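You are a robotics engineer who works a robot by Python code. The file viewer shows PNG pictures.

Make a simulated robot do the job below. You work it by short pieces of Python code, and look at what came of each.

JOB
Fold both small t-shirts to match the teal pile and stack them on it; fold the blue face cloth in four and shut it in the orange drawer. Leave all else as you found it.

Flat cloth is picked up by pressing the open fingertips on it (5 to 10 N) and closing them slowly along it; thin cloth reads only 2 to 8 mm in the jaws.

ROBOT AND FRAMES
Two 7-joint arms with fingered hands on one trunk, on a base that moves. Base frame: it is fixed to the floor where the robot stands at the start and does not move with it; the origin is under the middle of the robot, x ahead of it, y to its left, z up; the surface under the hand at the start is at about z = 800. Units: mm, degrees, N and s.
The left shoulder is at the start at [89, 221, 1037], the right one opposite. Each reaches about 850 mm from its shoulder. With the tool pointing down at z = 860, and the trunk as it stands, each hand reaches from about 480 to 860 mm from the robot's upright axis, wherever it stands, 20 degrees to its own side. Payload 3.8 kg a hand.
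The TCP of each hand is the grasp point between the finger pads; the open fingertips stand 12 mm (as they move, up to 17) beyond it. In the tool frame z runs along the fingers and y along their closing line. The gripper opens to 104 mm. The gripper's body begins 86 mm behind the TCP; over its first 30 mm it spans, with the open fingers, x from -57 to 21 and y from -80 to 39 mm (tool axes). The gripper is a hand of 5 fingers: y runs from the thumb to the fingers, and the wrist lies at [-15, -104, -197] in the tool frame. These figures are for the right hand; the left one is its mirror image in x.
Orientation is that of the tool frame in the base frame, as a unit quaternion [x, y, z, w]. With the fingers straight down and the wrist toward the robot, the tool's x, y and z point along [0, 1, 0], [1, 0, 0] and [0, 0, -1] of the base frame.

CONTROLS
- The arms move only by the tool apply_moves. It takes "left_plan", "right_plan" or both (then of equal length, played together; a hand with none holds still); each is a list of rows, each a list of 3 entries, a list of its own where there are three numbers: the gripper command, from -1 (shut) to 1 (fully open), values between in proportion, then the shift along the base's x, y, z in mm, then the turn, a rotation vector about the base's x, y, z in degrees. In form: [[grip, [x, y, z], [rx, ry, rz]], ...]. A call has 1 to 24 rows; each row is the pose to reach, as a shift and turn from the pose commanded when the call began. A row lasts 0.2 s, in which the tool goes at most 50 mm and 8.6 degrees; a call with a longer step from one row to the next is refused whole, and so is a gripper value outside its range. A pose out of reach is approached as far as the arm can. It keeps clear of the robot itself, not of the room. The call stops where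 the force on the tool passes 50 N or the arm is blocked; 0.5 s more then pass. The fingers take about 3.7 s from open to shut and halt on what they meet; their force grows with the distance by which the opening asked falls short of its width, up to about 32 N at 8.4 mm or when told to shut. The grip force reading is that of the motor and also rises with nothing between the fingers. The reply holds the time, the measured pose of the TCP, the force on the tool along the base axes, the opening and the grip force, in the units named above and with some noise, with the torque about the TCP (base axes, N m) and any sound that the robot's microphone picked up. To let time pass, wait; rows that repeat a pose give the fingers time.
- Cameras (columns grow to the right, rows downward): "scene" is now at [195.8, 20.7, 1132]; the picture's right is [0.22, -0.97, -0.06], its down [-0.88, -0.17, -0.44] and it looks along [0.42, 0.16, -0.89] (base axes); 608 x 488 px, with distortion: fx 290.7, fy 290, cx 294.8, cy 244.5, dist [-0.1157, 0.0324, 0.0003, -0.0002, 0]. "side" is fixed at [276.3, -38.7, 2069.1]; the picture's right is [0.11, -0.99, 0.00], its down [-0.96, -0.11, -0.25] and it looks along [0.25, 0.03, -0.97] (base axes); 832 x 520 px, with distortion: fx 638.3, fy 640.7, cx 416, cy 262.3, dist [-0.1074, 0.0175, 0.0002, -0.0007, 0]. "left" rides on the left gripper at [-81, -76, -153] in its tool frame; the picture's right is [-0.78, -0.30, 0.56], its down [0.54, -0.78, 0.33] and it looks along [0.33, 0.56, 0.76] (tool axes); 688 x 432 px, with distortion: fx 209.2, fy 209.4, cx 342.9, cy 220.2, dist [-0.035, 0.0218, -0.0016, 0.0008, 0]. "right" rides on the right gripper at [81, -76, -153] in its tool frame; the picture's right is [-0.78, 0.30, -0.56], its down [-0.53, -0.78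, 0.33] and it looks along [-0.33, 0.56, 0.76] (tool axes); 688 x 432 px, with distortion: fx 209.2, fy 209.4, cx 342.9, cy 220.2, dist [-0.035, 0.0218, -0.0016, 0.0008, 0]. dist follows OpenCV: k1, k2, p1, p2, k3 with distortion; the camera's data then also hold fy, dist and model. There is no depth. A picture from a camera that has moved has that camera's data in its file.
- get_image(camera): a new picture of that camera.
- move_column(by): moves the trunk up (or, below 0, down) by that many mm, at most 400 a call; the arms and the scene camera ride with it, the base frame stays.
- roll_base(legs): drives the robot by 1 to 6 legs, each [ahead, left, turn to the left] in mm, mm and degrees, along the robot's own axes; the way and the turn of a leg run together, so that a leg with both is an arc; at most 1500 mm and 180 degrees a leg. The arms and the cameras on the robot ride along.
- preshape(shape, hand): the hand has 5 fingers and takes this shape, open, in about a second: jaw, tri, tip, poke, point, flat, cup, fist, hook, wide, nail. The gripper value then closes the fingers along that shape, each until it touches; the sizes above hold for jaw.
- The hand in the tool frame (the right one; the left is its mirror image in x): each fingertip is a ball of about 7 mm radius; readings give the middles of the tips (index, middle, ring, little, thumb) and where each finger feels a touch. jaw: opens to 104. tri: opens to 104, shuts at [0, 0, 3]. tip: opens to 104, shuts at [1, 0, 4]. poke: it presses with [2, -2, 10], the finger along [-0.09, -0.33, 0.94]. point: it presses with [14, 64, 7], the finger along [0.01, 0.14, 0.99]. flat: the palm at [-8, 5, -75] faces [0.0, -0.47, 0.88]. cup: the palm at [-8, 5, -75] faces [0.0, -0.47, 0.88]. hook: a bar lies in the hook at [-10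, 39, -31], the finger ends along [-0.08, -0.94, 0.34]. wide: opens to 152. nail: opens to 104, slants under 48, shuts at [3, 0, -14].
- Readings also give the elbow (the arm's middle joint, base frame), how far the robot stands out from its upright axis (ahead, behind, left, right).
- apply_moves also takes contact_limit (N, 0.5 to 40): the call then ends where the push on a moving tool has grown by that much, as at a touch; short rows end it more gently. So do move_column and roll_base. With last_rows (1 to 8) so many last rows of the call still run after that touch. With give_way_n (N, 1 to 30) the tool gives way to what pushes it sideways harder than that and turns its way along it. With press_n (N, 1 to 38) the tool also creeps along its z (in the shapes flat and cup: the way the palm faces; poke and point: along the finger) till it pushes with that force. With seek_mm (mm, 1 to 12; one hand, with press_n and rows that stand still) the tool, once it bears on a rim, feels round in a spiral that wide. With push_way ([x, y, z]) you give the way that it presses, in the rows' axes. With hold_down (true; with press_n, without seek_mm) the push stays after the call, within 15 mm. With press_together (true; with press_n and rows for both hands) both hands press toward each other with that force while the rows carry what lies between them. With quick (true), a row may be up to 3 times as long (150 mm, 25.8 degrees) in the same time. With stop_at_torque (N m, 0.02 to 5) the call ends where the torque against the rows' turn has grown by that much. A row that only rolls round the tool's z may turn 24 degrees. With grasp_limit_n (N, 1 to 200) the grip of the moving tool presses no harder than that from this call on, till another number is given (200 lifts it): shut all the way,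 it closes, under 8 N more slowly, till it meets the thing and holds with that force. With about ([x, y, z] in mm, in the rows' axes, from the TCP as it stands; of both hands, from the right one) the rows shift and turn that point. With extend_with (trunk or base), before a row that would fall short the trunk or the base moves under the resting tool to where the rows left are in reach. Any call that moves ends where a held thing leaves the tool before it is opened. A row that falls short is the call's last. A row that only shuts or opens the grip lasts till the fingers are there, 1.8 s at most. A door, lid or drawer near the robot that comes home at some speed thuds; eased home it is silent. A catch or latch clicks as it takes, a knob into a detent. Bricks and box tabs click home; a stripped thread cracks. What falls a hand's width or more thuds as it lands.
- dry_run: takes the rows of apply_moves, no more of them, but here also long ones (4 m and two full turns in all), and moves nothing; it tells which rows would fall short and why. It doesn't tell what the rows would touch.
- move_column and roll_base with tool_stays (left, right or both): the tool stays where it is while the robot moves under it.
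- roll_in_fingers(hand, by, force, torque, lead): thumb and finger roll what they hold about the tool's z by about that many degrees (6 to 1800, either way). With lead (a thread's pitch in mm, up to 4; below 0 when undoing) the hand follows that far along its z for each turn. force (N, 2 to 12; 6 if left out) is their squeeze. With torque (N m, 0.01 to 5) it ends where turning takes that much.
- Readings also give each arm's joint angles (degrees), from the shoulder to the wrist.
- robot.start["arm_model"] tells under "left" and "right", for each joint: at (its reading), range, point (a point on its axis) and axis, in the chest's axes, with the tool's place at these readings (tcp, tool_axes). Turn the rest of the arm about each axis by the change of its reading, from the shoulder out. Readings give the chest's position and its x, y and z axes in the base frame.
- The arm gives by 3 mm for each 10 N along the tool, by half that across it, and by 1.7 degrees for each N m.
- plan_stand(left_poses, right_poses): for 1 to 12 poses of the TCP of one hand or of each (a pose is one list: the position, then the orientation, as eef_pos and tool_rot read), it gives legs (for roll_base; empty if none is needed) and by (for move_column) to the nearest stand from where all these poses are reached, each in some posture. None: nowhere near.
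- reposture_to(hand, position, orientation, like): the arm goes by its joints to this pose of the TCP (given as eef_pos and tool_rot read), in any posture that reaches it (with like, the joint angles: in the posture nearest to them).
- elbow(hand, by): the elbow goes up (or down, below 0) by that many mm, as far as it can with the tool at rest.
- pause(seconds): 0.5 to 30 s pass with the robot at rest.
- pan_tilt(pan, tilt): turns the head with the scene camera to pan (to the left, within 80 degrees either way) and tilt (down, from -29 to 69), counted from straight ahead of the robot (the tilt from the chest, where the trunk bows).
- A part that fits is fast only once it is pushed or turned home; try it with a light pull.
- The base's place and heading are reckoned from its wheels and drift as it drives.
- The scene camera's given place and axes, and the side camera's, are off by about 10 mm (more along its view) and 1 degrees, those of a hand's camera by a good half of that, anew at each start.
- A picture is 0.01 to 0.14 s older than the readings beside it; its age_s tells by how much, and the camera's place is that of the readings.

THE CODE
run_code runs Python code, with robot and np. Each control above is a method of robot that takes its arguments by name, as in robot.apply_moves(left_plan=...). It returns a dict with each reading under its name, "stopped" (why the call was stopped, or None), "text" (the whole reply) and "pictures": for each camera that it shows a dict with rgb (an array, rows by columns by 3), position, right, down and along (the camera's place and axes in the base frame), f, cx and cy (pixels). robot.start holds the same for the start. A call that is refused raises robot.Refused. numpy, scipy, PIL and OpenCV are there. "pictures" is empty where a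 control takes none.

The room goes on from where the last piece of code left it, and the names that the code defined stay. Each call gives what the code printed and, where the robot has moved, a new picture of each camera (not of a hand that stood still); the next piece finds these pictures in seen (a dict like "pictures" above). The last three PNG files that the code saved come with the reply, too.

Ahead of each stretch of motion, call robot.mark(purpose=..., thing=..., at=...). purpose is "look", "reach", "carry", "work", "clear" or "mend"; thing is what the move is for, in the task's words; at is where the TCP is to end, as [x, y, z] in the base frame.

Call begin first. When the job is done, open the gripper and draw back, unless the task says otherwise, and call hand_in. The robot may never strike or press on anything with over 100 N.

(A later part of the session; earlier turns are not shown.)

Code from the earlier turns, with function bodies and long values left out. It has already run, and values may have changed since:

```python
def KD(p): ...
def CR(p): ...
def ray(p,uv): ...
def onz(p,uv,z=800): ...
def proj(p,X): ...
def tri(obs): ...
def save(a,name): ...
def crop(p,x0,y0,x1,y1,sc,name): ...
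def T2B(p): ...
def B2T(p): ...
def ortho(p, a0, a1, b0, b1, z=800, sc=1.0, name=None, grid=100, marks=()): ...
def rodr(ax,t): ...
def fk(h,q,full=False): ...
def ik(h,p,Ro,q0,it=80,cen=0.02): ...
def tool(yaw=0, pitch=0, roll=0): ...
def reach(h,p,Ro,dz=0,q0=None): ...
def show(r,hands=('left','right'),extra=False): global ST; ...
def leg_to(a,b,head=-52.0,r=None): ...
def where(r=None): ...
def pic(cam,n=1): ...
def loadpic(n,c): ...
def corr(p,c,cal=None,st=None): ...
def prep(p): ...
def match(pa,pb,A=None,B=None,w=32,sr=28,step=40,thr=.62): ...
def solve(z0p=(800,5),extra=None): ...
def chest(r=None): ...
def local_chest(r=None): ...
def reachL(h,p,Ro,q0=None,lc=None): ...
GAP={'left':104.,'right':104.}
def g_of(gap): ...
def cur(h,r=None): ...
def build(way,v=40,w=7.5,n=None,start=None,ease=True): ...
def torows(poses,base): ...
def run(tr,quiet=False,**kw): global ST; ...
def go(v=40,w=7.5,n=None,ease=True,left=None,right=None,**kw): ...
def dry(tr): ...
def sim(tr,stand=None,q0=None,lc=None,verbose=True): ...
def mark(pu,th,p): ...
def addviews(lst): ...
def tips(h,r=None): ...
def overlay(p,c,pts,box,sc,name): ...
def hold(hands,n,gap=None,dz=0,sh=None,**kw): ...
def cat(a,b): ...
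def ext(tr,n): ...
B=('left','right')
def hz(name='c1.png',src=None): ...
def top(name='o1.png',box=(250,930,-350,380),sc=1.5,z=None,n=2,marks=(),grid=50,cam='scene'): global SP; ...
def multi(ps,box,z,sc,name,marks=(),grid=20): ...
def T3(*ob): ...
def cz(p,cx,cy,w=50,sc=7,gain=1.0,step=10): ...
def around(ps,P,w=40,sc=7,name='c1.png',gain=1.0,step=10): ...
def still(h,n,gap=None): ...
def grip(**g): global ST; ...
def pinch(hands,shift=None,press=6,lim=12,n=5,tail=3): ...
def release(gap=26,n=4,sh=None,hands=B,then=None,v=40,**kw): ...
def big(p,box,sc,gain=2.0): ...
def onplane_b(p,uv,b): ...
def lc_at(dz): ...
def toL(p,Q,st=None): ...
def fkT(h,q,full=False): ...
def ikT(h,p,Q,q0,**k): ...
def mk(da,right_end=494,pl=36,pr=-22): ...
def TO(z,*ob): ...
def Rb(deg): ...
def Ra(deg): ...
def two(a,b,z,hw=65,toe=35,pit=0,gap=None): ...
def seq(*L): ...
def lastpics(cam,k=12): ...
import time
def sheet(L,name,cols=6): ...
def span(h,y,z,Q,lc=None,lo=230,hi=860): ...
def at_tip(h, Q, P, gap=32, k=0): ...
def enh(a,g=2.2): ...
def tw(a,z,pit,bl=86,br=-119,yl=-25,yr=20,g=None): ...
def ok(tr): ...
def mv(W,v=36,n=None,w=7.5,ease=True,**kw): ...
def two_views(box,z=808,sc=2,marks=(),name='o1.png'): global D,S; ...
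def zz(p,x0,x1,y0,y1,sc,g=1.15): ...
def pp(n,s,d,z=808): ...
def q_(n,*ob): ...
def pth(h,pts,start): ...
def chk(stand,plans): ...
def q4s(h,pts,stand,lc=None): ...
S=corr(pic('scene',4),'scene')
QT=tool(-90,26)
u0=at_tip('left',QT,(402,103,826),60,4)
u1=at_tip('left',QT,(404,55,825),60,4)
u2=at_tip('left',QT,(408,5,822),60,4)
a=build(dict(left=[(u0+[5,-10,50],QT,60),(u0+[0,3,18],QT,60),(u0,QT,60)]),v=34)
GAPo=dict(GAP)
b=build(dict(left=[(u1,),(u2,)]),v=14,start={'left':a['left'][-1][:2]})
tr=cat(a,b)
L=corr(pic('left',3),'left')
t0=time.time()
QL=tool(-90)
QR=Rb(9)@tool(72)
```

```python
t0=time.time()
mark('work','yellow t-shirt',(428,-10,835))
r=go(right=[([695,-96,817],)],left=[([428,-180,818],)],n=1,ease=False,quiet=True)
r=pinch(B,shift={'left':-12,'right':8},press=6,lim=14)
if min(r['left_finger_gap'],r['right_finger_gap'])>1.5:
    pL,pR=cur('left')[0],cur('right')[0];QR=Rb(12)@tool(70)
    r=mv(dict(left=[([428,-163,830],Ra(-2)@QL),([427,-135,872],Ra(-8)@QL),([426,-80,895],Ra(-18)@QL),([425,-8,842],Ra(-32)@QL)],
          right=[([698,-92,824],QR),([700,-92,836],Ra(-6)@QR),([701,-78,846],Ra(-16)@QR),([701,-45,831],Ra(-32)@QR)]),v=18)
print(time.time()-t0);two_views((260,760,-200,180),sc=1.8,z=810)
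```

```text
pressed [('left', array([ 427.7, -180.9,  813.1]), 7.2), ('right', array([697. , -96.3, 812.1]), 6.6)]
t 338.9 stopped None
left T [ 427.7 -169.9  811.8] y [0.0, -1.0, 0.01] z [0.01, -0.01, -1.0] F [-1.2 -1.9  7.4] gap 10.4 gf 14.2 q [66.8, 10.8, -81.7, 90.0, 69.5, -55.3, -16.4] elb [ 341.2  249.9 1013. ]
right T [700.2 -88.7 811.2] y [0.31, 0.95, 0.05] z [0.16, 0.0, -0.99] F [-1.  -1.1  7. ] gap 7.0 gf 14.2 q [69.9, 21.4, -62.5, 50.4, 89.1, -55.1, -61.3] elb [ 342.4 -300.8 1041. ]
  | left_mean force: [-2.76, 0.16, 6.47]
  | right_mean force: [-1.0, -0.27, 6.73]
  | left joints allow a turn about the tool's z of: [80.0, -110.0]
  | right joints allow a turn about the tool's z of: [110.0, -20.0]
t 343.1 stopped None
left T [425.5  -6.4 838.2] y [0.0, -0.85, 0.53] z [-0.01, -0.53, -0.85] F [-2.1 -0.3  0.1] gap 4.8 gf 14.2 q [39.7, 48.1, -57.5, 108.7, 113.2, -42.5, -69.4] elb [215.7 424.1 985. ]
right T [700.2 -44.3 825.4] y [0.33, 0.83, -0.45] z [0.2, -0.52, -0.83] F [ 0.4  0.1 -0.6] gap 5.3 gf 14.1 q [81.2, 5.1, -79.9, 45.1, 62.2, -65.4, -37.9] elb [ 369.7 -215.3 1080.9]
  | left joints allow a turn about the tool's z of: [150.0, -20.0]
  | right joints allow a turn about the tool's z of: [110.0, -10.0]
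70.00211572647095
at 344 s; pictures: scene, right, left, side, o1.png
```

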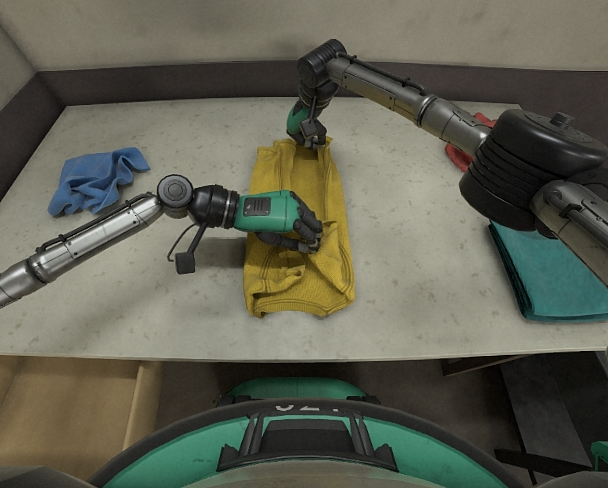

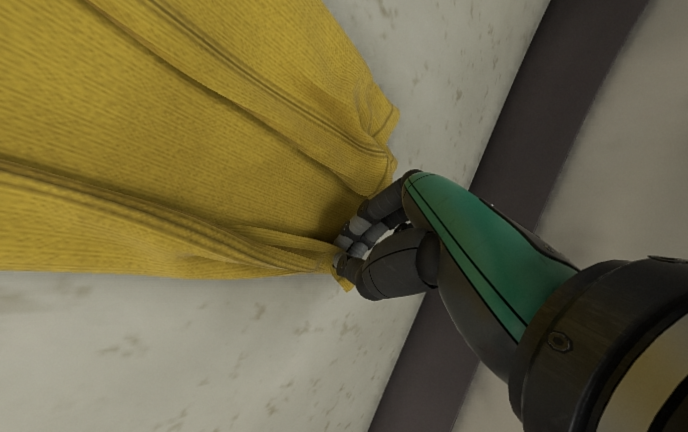

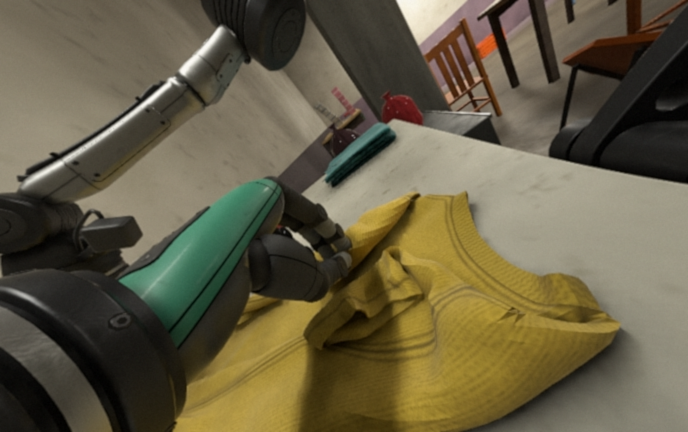

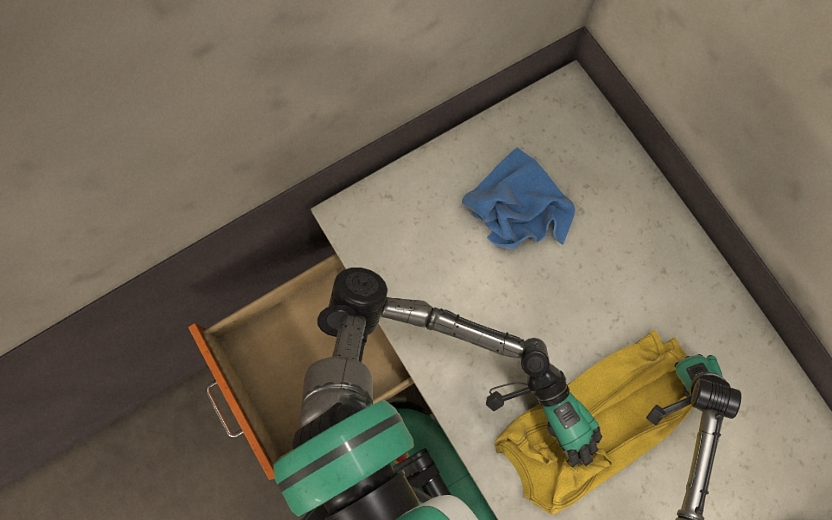

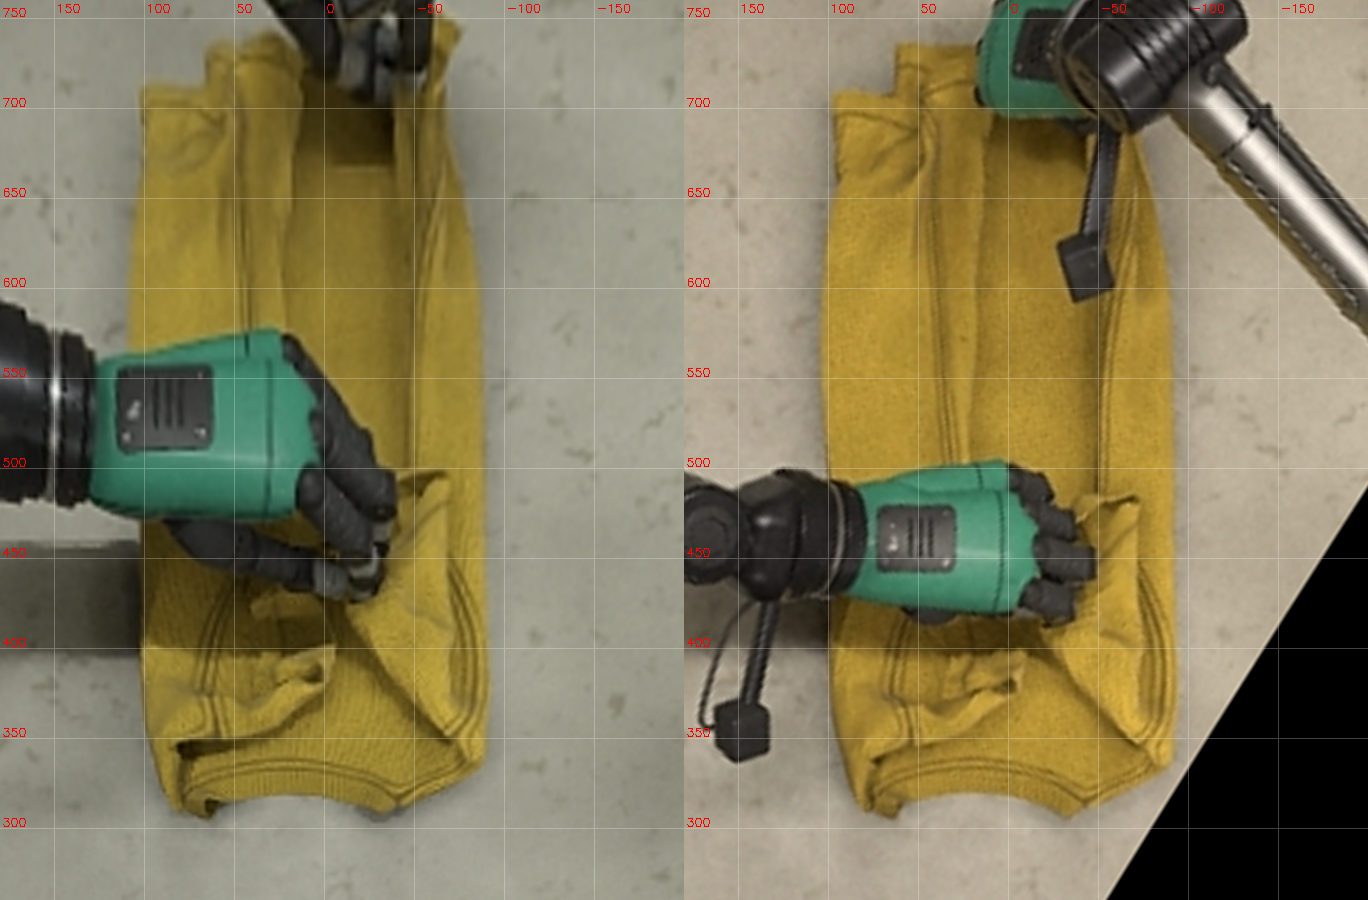

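```python
t0=time.time()
r=mv(dict(left=[([424,12,846],),([423,29,841],)],right=[([700,-28,833],),([700,-8,826],)]),v=10)
print(time.time()-t0);two_views((260,760,-200,180),sc=1.8,z=810)
```

```text
t 345.6 stopped None
left T [422.9  29.2 840.3] y [0.0, -0.85, 0.53] z [-0.0, -0.53, -0.85] F [-1.8 -0.1  0.1] gap 4.8 gf 13.8 q [36.4, 53.0, -53.3, 109.9, 118.1, -45.2, -74.1] elb [197.7 443.1 996. ]
right T [700.1  -8.4 826.9] y [0.33, 0.83, -0.45] z [0.2, -0.52, -0.83] F [ 0.2 -0.1 -1.1] gap 5.3 gf 14.5 q [81.9, -2.7, -79.5, 36.6, 61.6, -64.8, -38.6] elb [ 367.9 -175.7 1084.9]
  | left joints allow a turn about the tool's z of: [150.0, -30.0]
  | right joints allow a turn about the tool's z of: [100.0, -10.0]
10.544966459274292
at 346 s; pictures: scene, right, left, side, o1.png
```

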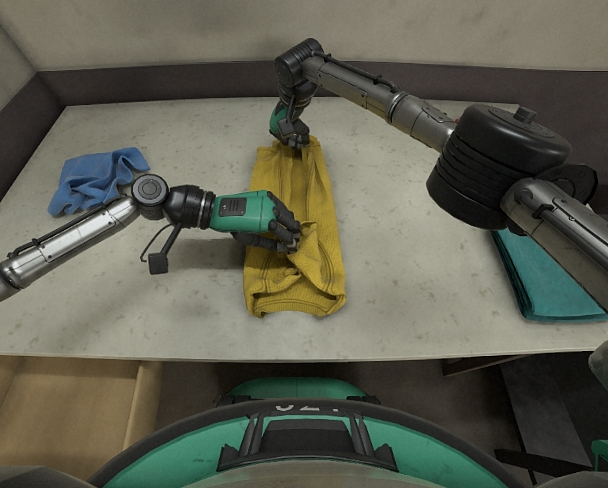

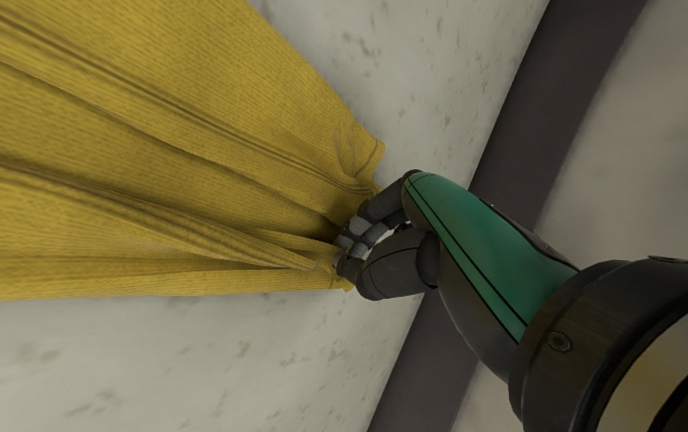

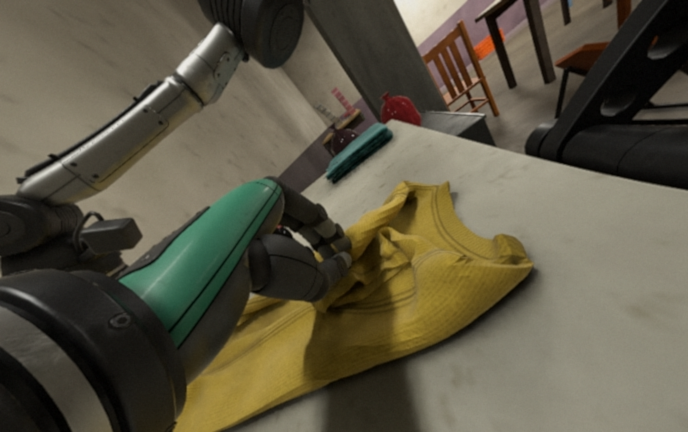

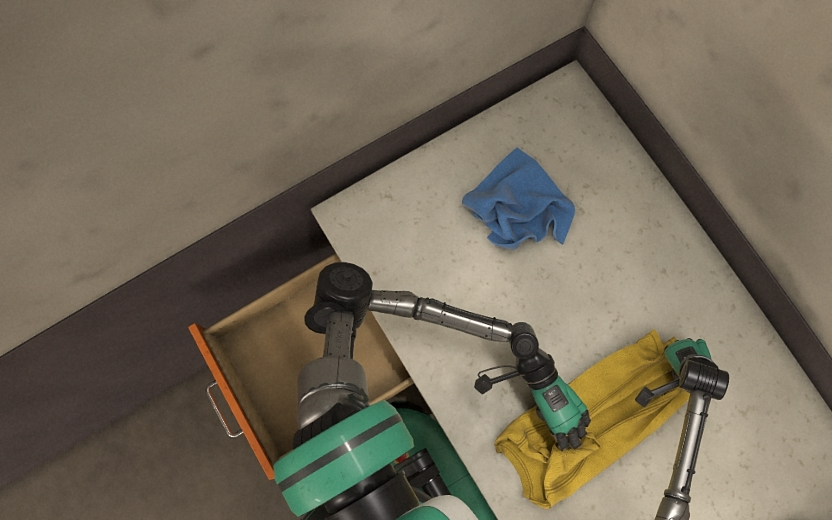

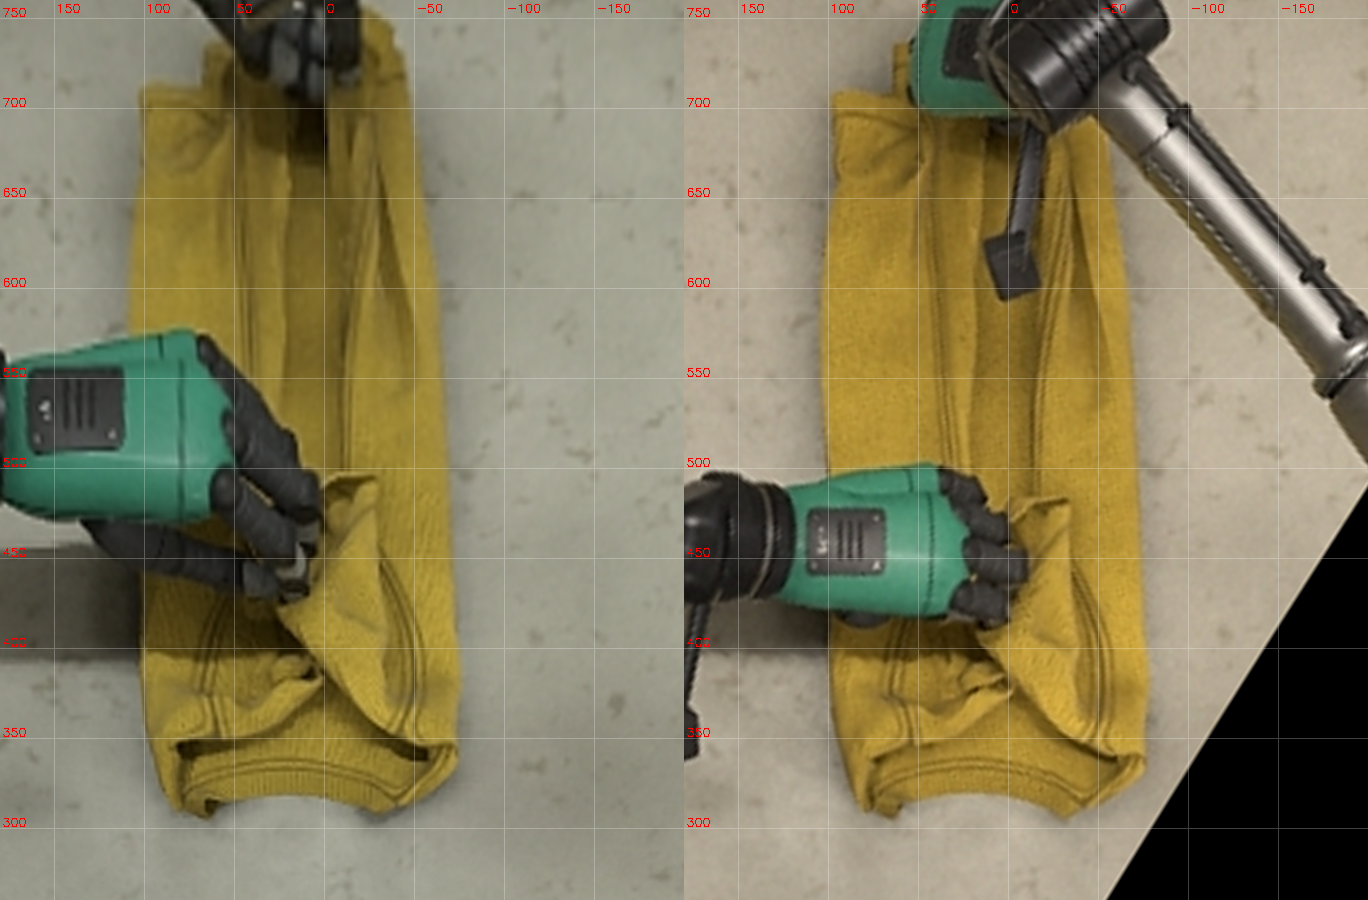

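```python
t0=time.time()
pL,Q0=cur('left');pR,Q1=cur('right')
a=dict(left=[(pL+[0,2*(i+1),0],Q0,5*(i+1)) for i in range(4)],right=[(pR+[-1*(i+1),0,1.5*(i+1)],Q1,6*(i+1)) for i in range(4)])
GAPo=dict(GAP);GAP.update(left=20,right=24)
b=build(dict(left=[([422,62,836],Ra(-16)@QL,20),([422,92,834],Ra(-4)@QL,22),([440,125,870],QL,26),([520,170,900],tool(-65),30)],
             right=[([690,-8,848],Ra(-24)@QR,26),([675,-20,872],Ra(-14)@QR,28),([650,-70,895],Rb(8)@tool(55),30),([620,-130,905],Rb(6)@tool(45),30)]),v=26,start={h:a[h][-1][:2] for h in B});GAP.update(GAPo)
tr=cat(a,b);sim(tr)
if ok(tr):
    mark('clear','yellow t-shirt',(520,170,900));r=run(tr)
print(time.time()-t0);two_views((260,760,-200,180),sc=1.8,z=812)
```

```text
left bad [] of 16 elbow min 931 margin 26 q [ 52.  58. -45. 109.  86. -67. -26.]
right bad [] of 16 elbow min 1050 margin 21 q [ 66.  47. -59.  98.  68. -57.  -3.]
t 349.5 stopped None
left T [520.2 170.1 900.6] y [0.42, -0.91, -0.01] z [-0.01, 0.01, -1.0] F [-1.2 -0.4  0.3] gap 28.3 gf 0.0 q [61.3, 61.3, -57.0, 108.9, 90.0, -62.1, -26.1] elb [ 228.2  467.7 1074.7]
right T [ 620.3 -130.3  904.5] y [0.7, 0.71, 0.08] z [0.11, -0.0, -0.99] F [ 0.3  0.4 -0.3] gap 29.7 gf 0.0 q [68.5, 48.6, -63.2, 97.9, 68.7, -54.9, -2.1] elb [ 279.7 -420.3 1066. ]
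  | left joints allow a turn about the tool's z of: [160.0, -170.0]
  | right joints allow a turn about the tool's z of: [180.0, -120.0]
16.314083099365234
at 349 s; pictures: scene, right, left, side, o1.png
```

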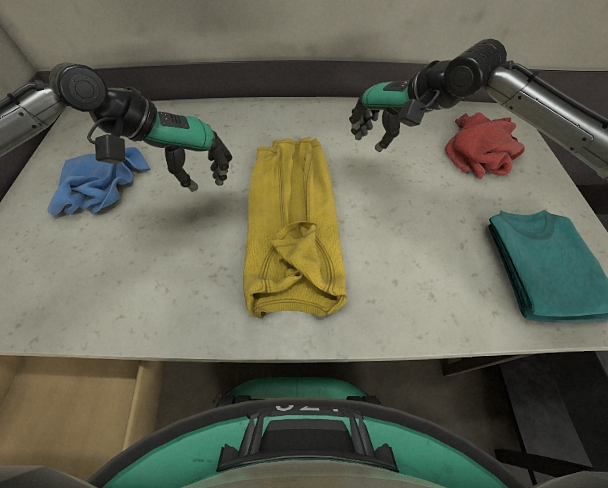

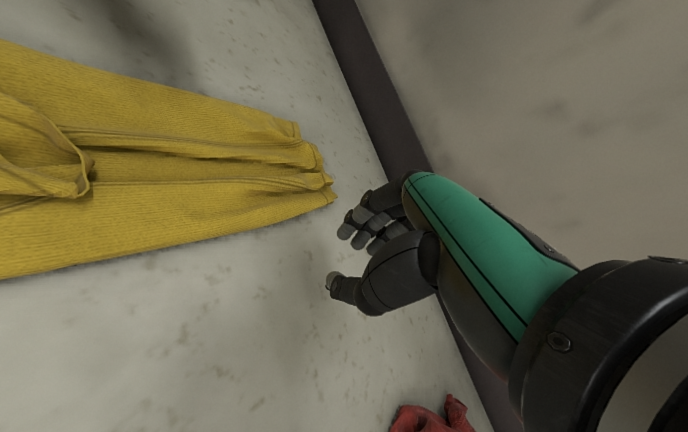

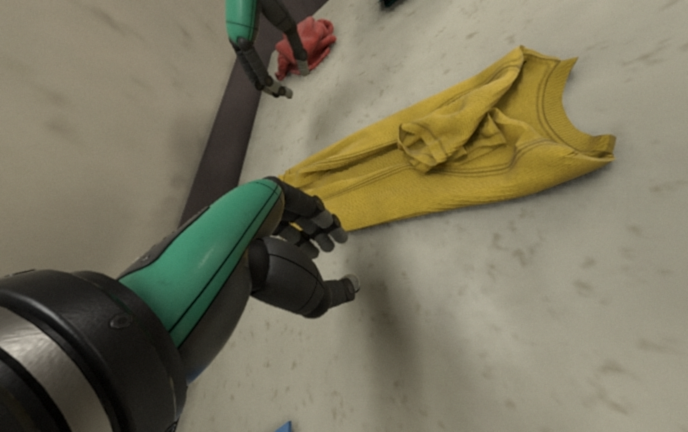

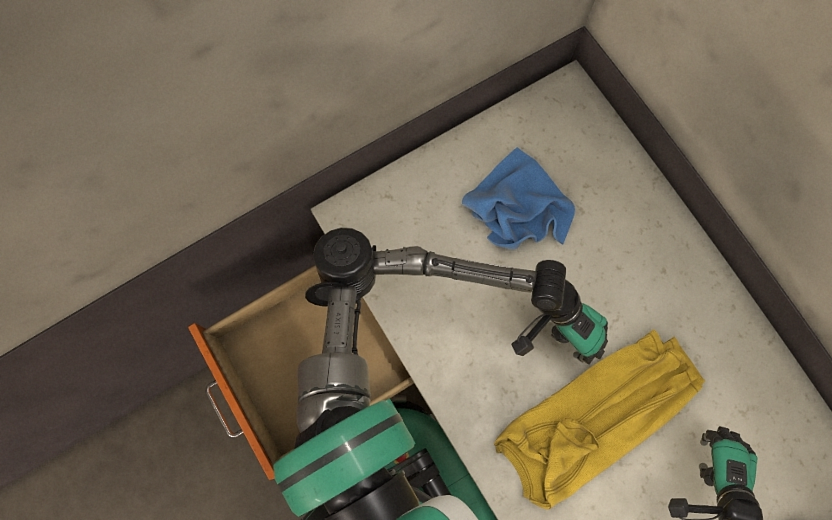

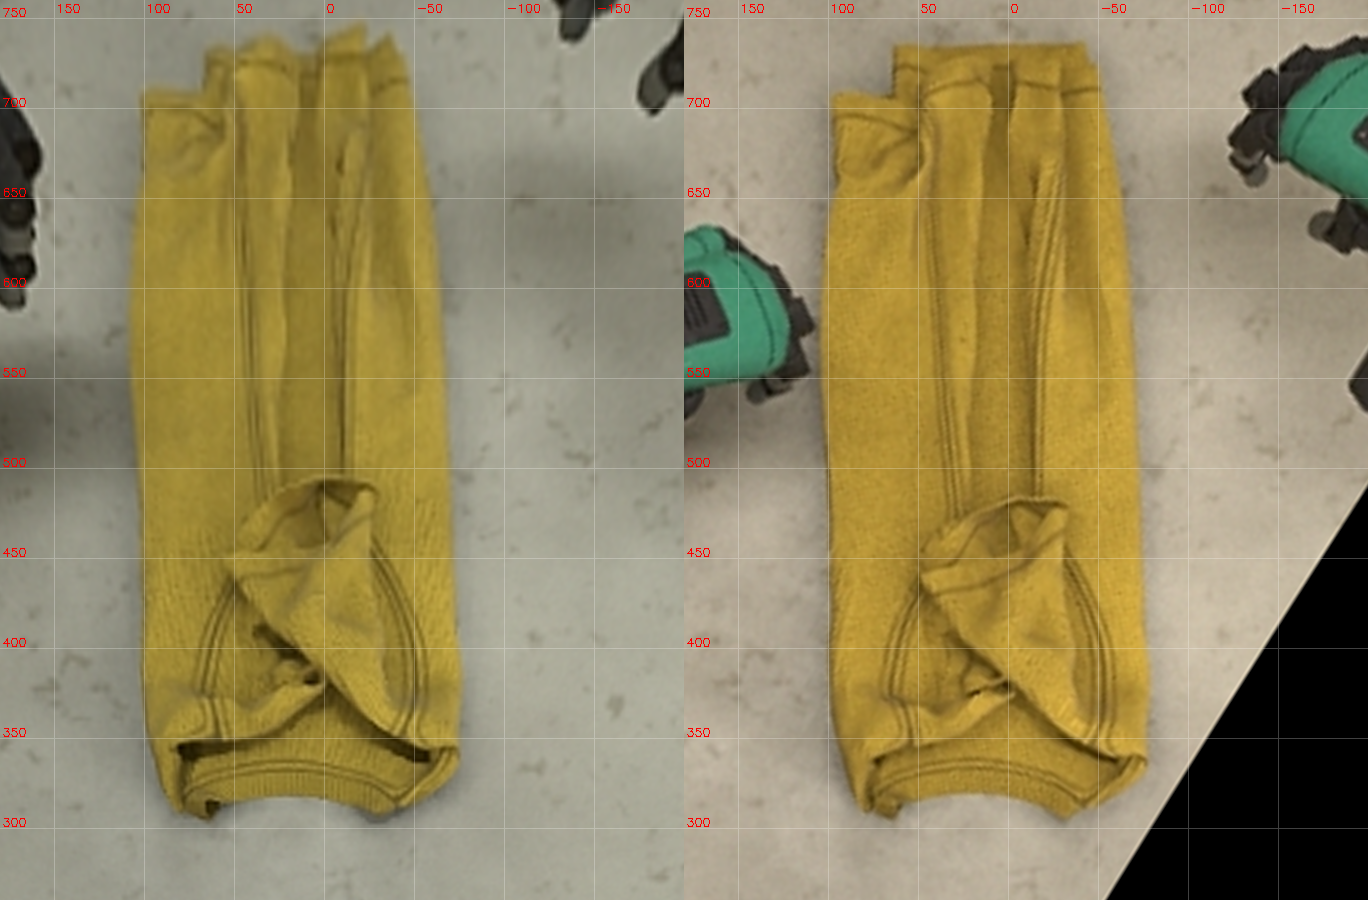

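```python
t0=time.time()
QL=Rb(6)@tool(-36);QR=Rb(6)@tool(38)
gl=np.array([683,82,826.]);gr=np.array([703,-36,828.])
Wa=dict(left=[(gl+[-12,8,45],QL,31),(gl,QL,31)],right=[(gr+[-12,-10,45],QR,31),(gr,QR,31)])
a=build(Wa,v=34)
def hf(s,z,pit): return dict(left=([gl[0]-s,gl[1],z],Rb(pit)@tool(-36)),right=([gr[0]-s-(40*min(1,s/285)),gr[1],z],Rb(pit)@tool(38)))
b=build(seq(hf(8,845,6),hf(70,925,8),hf(150,960,12),hf(230,915,20),hf(285,858,26),hf(335,852,10)),v=28,start={h:a[h][-1][:2] for h in B})
sim(cat(a,b))
if ok(cat(a,b)):
    mark('reach','yellow t-shirt',gl);r=run(a);print(tips('left'),tips('right'));hz()
print(time.time()-t0)
```

```text
left bad [(21, 3), (22, 10), (23, 14), (24, 20), (25, 29), (26, 33), (27, 34)] of 28 elbow min 898 margin 0 q [ -2.  31. -29. 144.  14. -78.   8.]
right bad [(22, 8), (23, 12), (24, 17), (25, 26), (26, 30), (27, 31)] of 28 elbow min 875 margin 0 q [ -9.  14. -37. 144.  -5. -82.  -2.]
left hand would fall short: row 19, 20, 21, 22, 23, 24 (row 19: joint 4 at its end (1 is at the shoulder); short by 9.0 mm and 1.0 degrees; the last pose is in reach with the trunk moved by 50.0 mm; with extend_with the robot looks for a place from which the rows are in reach)
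right hand would fall short: row 20, 21, 22, 23, 24 (row 20: joint 4 at its end (1 is at the shoulder); short by 27.0 mm and 2.0 degrees; the last pose is in reach with the trunk moved by 50.0 mm; with extend_with the robot looks for a place from which the rows are in reach)
left fingertips at the last pose, as now bent (base frame): [[274.0, -246.0, 850.0], [291.0, -246.0, 852.0], [306.0, -245.0, 857.0], [320.0, -244.0, 871.0], [278.0, -202.0, 846.0]]
right fingertips at the last pose, as now bent (base frame): [[197.0, -280.0, 851.0], [192.0, -297.0, 853.0], [189.0, -313.0, 858.0], [185.0, -326.0, 872.0], [153.0, -276.0, 847.0]]
1.8558473587036133
at 349 s; pictures: scene, side
```

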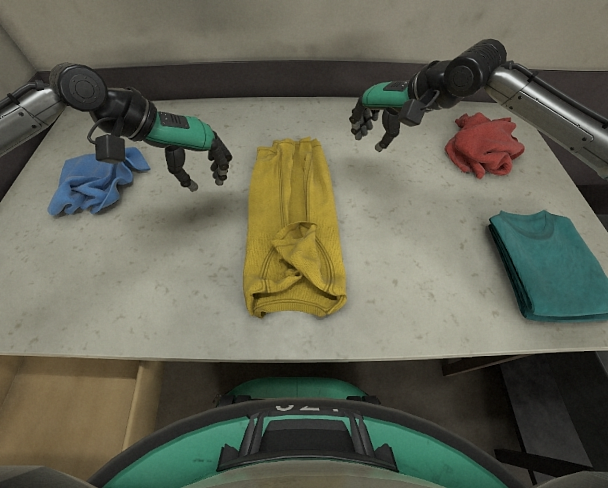

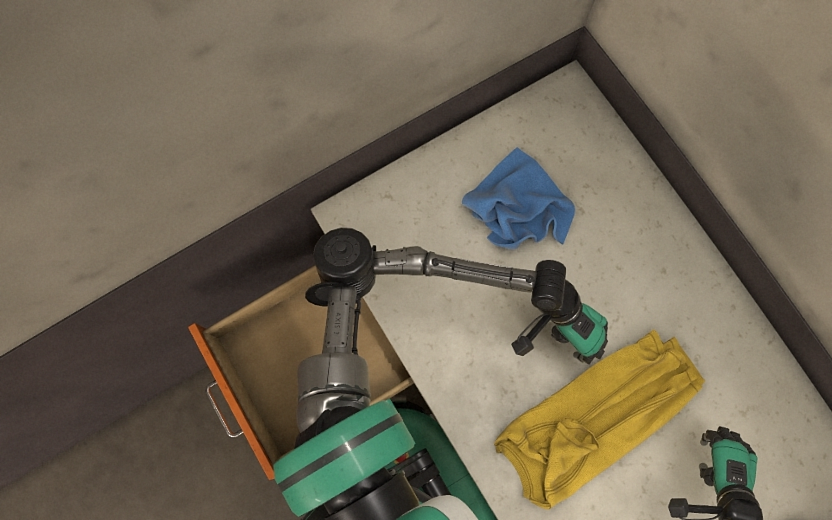

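```python
t0=time.time()
if ok(a):
    mark('reach','yellow t-shirt',gl);r=run(a);print(tips('left'),tips('right'));hz()
print(time.time()-t0)
```

```text
t 351.5 stopped None
left T [682.4  81.3 825.6] y [0.8, -0.59, 0.09] z [0.11, 0.0, -0.99] F [-0.8 -0.2  0.3] gap 30.2 gf 0.0 q [66.2, 30.9, -66.8, 77.1, 54.6, -47.8, 6.9] elb [ 320.5  350.  1030.1]
right T [702.6 -35.2 827.6] y [0.79, 0.61, 0.08] z [0.1, -0.0, -1.0] F [ 0.   0.2 -0.2] gap 31.4 gf 0.0 q [69.5, 21.5, -67.7, 66.2, 56.7, -47.8, 2.7] elb [ 341.2 -300.8 1035.1]
  | left joints allow a turn about the tool's z of: [60.0, -120.0]
  | right joints allow a turn about the tool's z of: [100.0, -40.0]
[[696.5  63.6 823.6]
 [708.5  77.  824.4]
 [717.   89.3 829.2]
 [725.6 100.8 842.1]
 [663.9  94.8 820.8]] [[716.9 -17.1 824.8]
 [726.7 -29.9 826.2]
 [737.2 -43.3 830.8]
 [747.1 -54.4 843.8]
 [685.2 -49.  822.7]]
5.90661358833313
at 352 s; pictures: scene, right, left, side, c1.png
```

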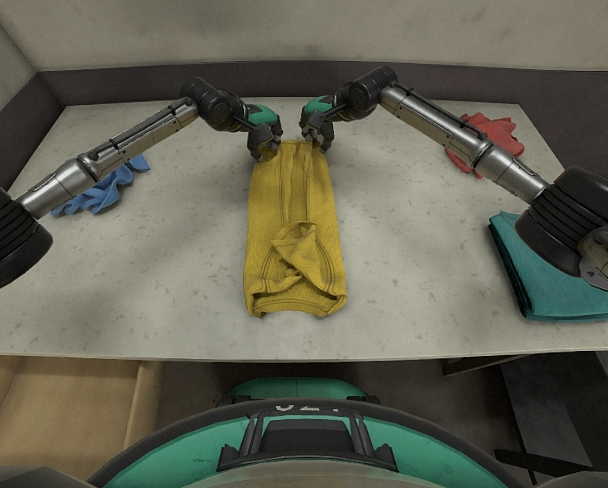

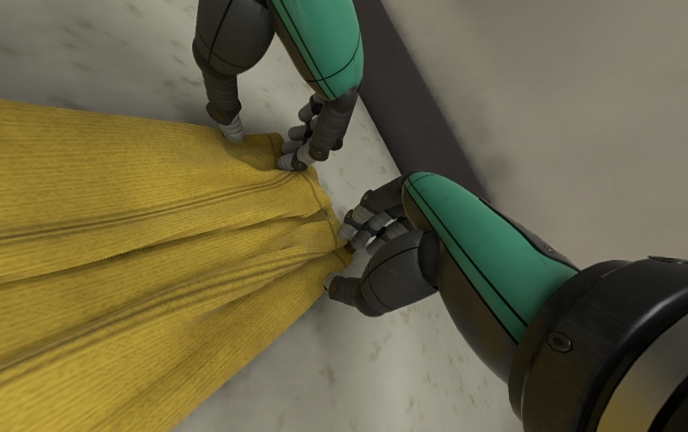

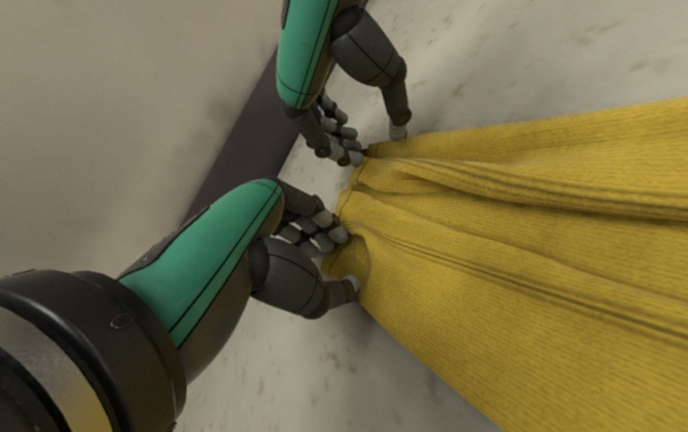

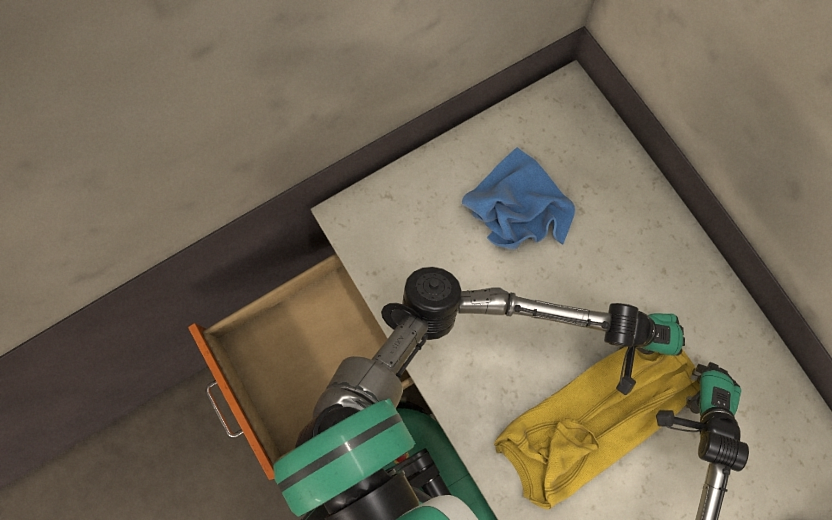

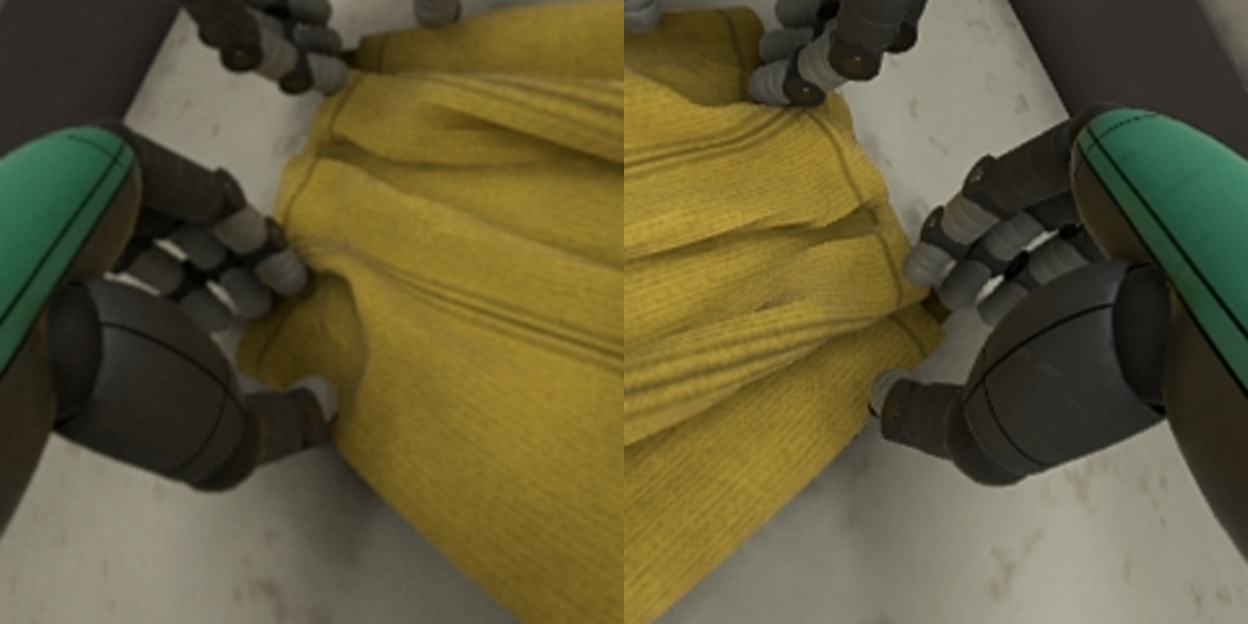

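```python
t0=time.time()
mark('work','yellow t-shirt',(405,80,860))
r=go(left=[([679,80,819],)],right=[([697,-35,821],)],n=2,ease=False,quiet=True)
r=pinch(B,shift={'left':-9,'right':-9},press=6,lim=14)
if min(r['left_finger_gap'],r['right_finger_gap'])>2:
    pL,pR=cur('left')[0],cur('right')[0]
    r=mv(dict(left=[(pL+[-5,0,28],),([630,86,895],Rb(8)@tool(-36)),([565,86,940],Rb(10)@tool(-36))],
              right=[(pR+[-5,0,28],),([638,-42,902],Rb(8)@tool(38)),([565,-42,955],Rb(10)@tool(38))]),v=24)
    if r is not None:
        r=robot.roll_base(legs=[[-80,0,0]]);show(r);print(where())
print(time.time()-t0)
```

```text
pressed [('left', array([679.1,  80.3, 815.5]), 6.3), ('right', array([697.7, -35.3, 813.3]), 6.2)]
t 355.9 stopped None
left T [672.8  83.9 814.3] y [0.8, -0.59, 0.1] z [0.12, -0.01, -0.99] F [ 0.1 -2.   7.2] gap 6.2 gf 14.0 q [64.1, 32.4, -66.7, 79.2, 53.0, -46.1, 8.0] elb [ 313.1  356.9 1023. ]
right T [692.  -39.4 812.4] y [0.78, 0.61, 0.09] z [0.11, 0.01, -0.99] F [1.9 1.6 6.6] gap 11.2 gf 14.3 q [67.9, 23.7, -69.3, 68.9, 55.6, -45.5, 4.7] elb [ 334.7 -310.8 1029.1]
  | left_mean force: [-0.94, -1.88, 6.78]
  | right_mean force: [2.47, -0.14, 6.64]
  | left joints allow a turn about the tool's z of: [60.0, -120.0]
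  | right joints allow a turn about the tool's z of: [100.0, -50.0]
t 357.4 stopped stopped in row 5 (right hand): the held thing left the tool; the commanded pose is now the measured one
left T [641.1  87.6 879. ] y [0.81, -0.58, 0.1] z [0.12, 0.01, -0.99] F [-0.7 -0.4 -0.4] gap 2.8 gf 14.4 q [66.1, 38.9, -64.0, 94.2, 51.7, -56.0, 15.2] elb [ 303.   386.1 1041.9]
right T [651.4 -42.9 883.7] y [0.79, 0.61, 0.1] z [0.12, -0.0, -0.99] F [-0.2  0.1 -0.2] gap 0.0 gf 9.8 q [69.5, 32.5, -66.5, 88.9, 52.3, -55.9, 14.6] elb [ 322.5 -352.2 1044.9]
  | left joints allow a turn about the tool's z of: [100.0, -150.0]
  | right joints allow a turn about the tool's z of: [140.0, -80.0]
  | stopped in row 5 (right hand): the held thing left the tool; the commanded pose is now the measured one
t 359.3 stopped None
left T [562.4  88.2 878. ] y [0.81, -0.58, 0.09] z [0.12, 0.01, -0.99] F [-0.7 -0.3  0.1] gap 2.8 gf 13.8 q [66.1, 38.9, -64.0, 94.1, 51.7, -56.0, 15.1] elb [ 223.1  386.5 1042. ]
right T [572.5 -42.3 882.9] y [0.78, 0.61, 0.1] z [0.12, 0.0, -0.99] F [0.4 0.2 0.1] gap 0.0 gf 3.4 q [69.5, 32.4, -66.5, 88.9, 52.3, -55.8, 14.5] elb [ 244.  -351.9 1045. ]
[-40.9   4.2   0. ]
61.68466353416443
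at 360 s; pictures: scene, right, left, side
```

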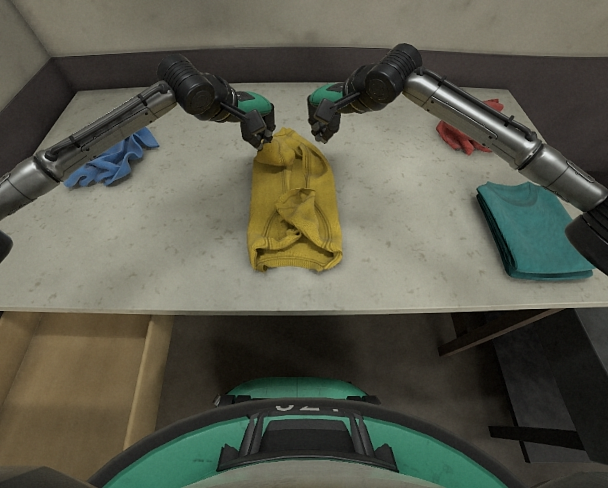

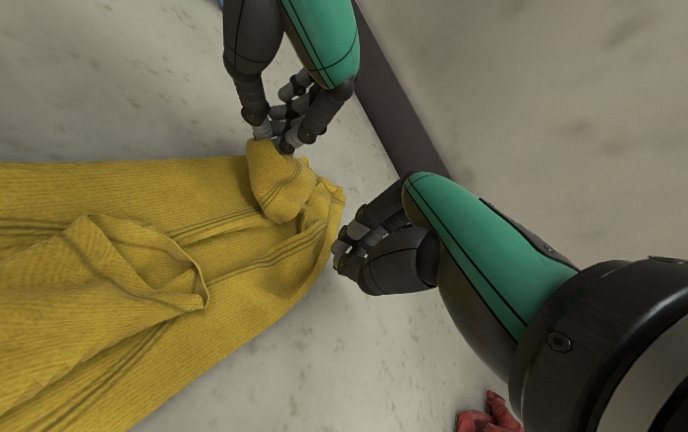

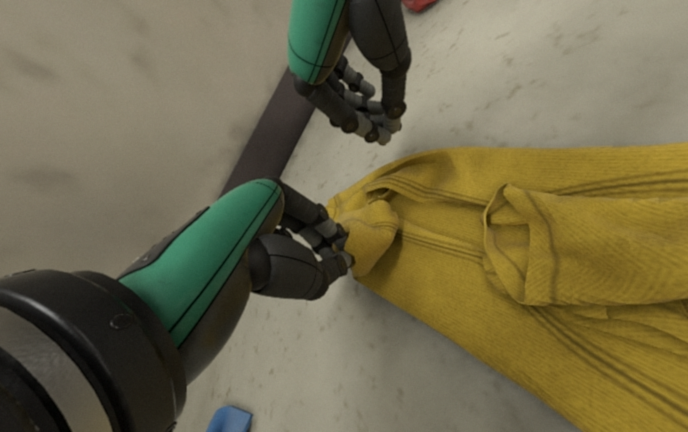

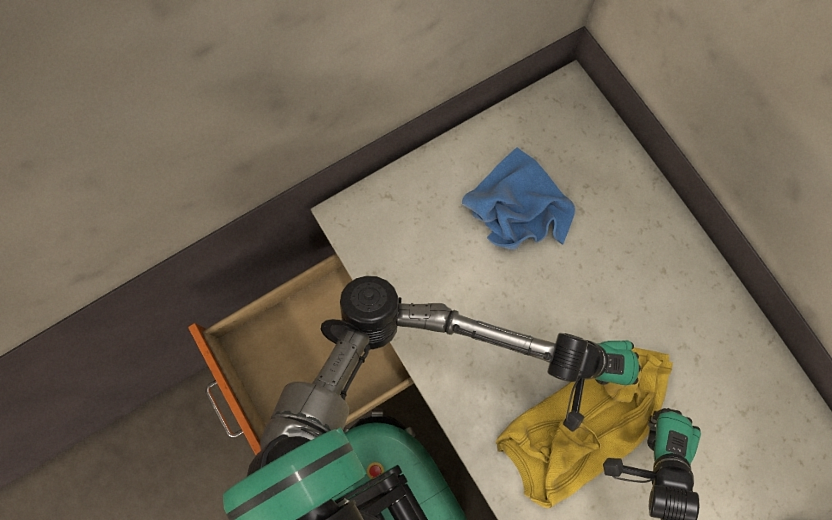

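```python
L=corr(pic('left',2),'left');Rr=corr(pic('right',2),'right')
two_views((280,760,-130,170),sc=2.2,z=815)
save(np.hstack([zz(Rr,180,380,110,330,4),zz(L,300,500,110,330,4)]),'c1.png')
```

```text
at 360 s; pictures: o1.png, c1.png
```

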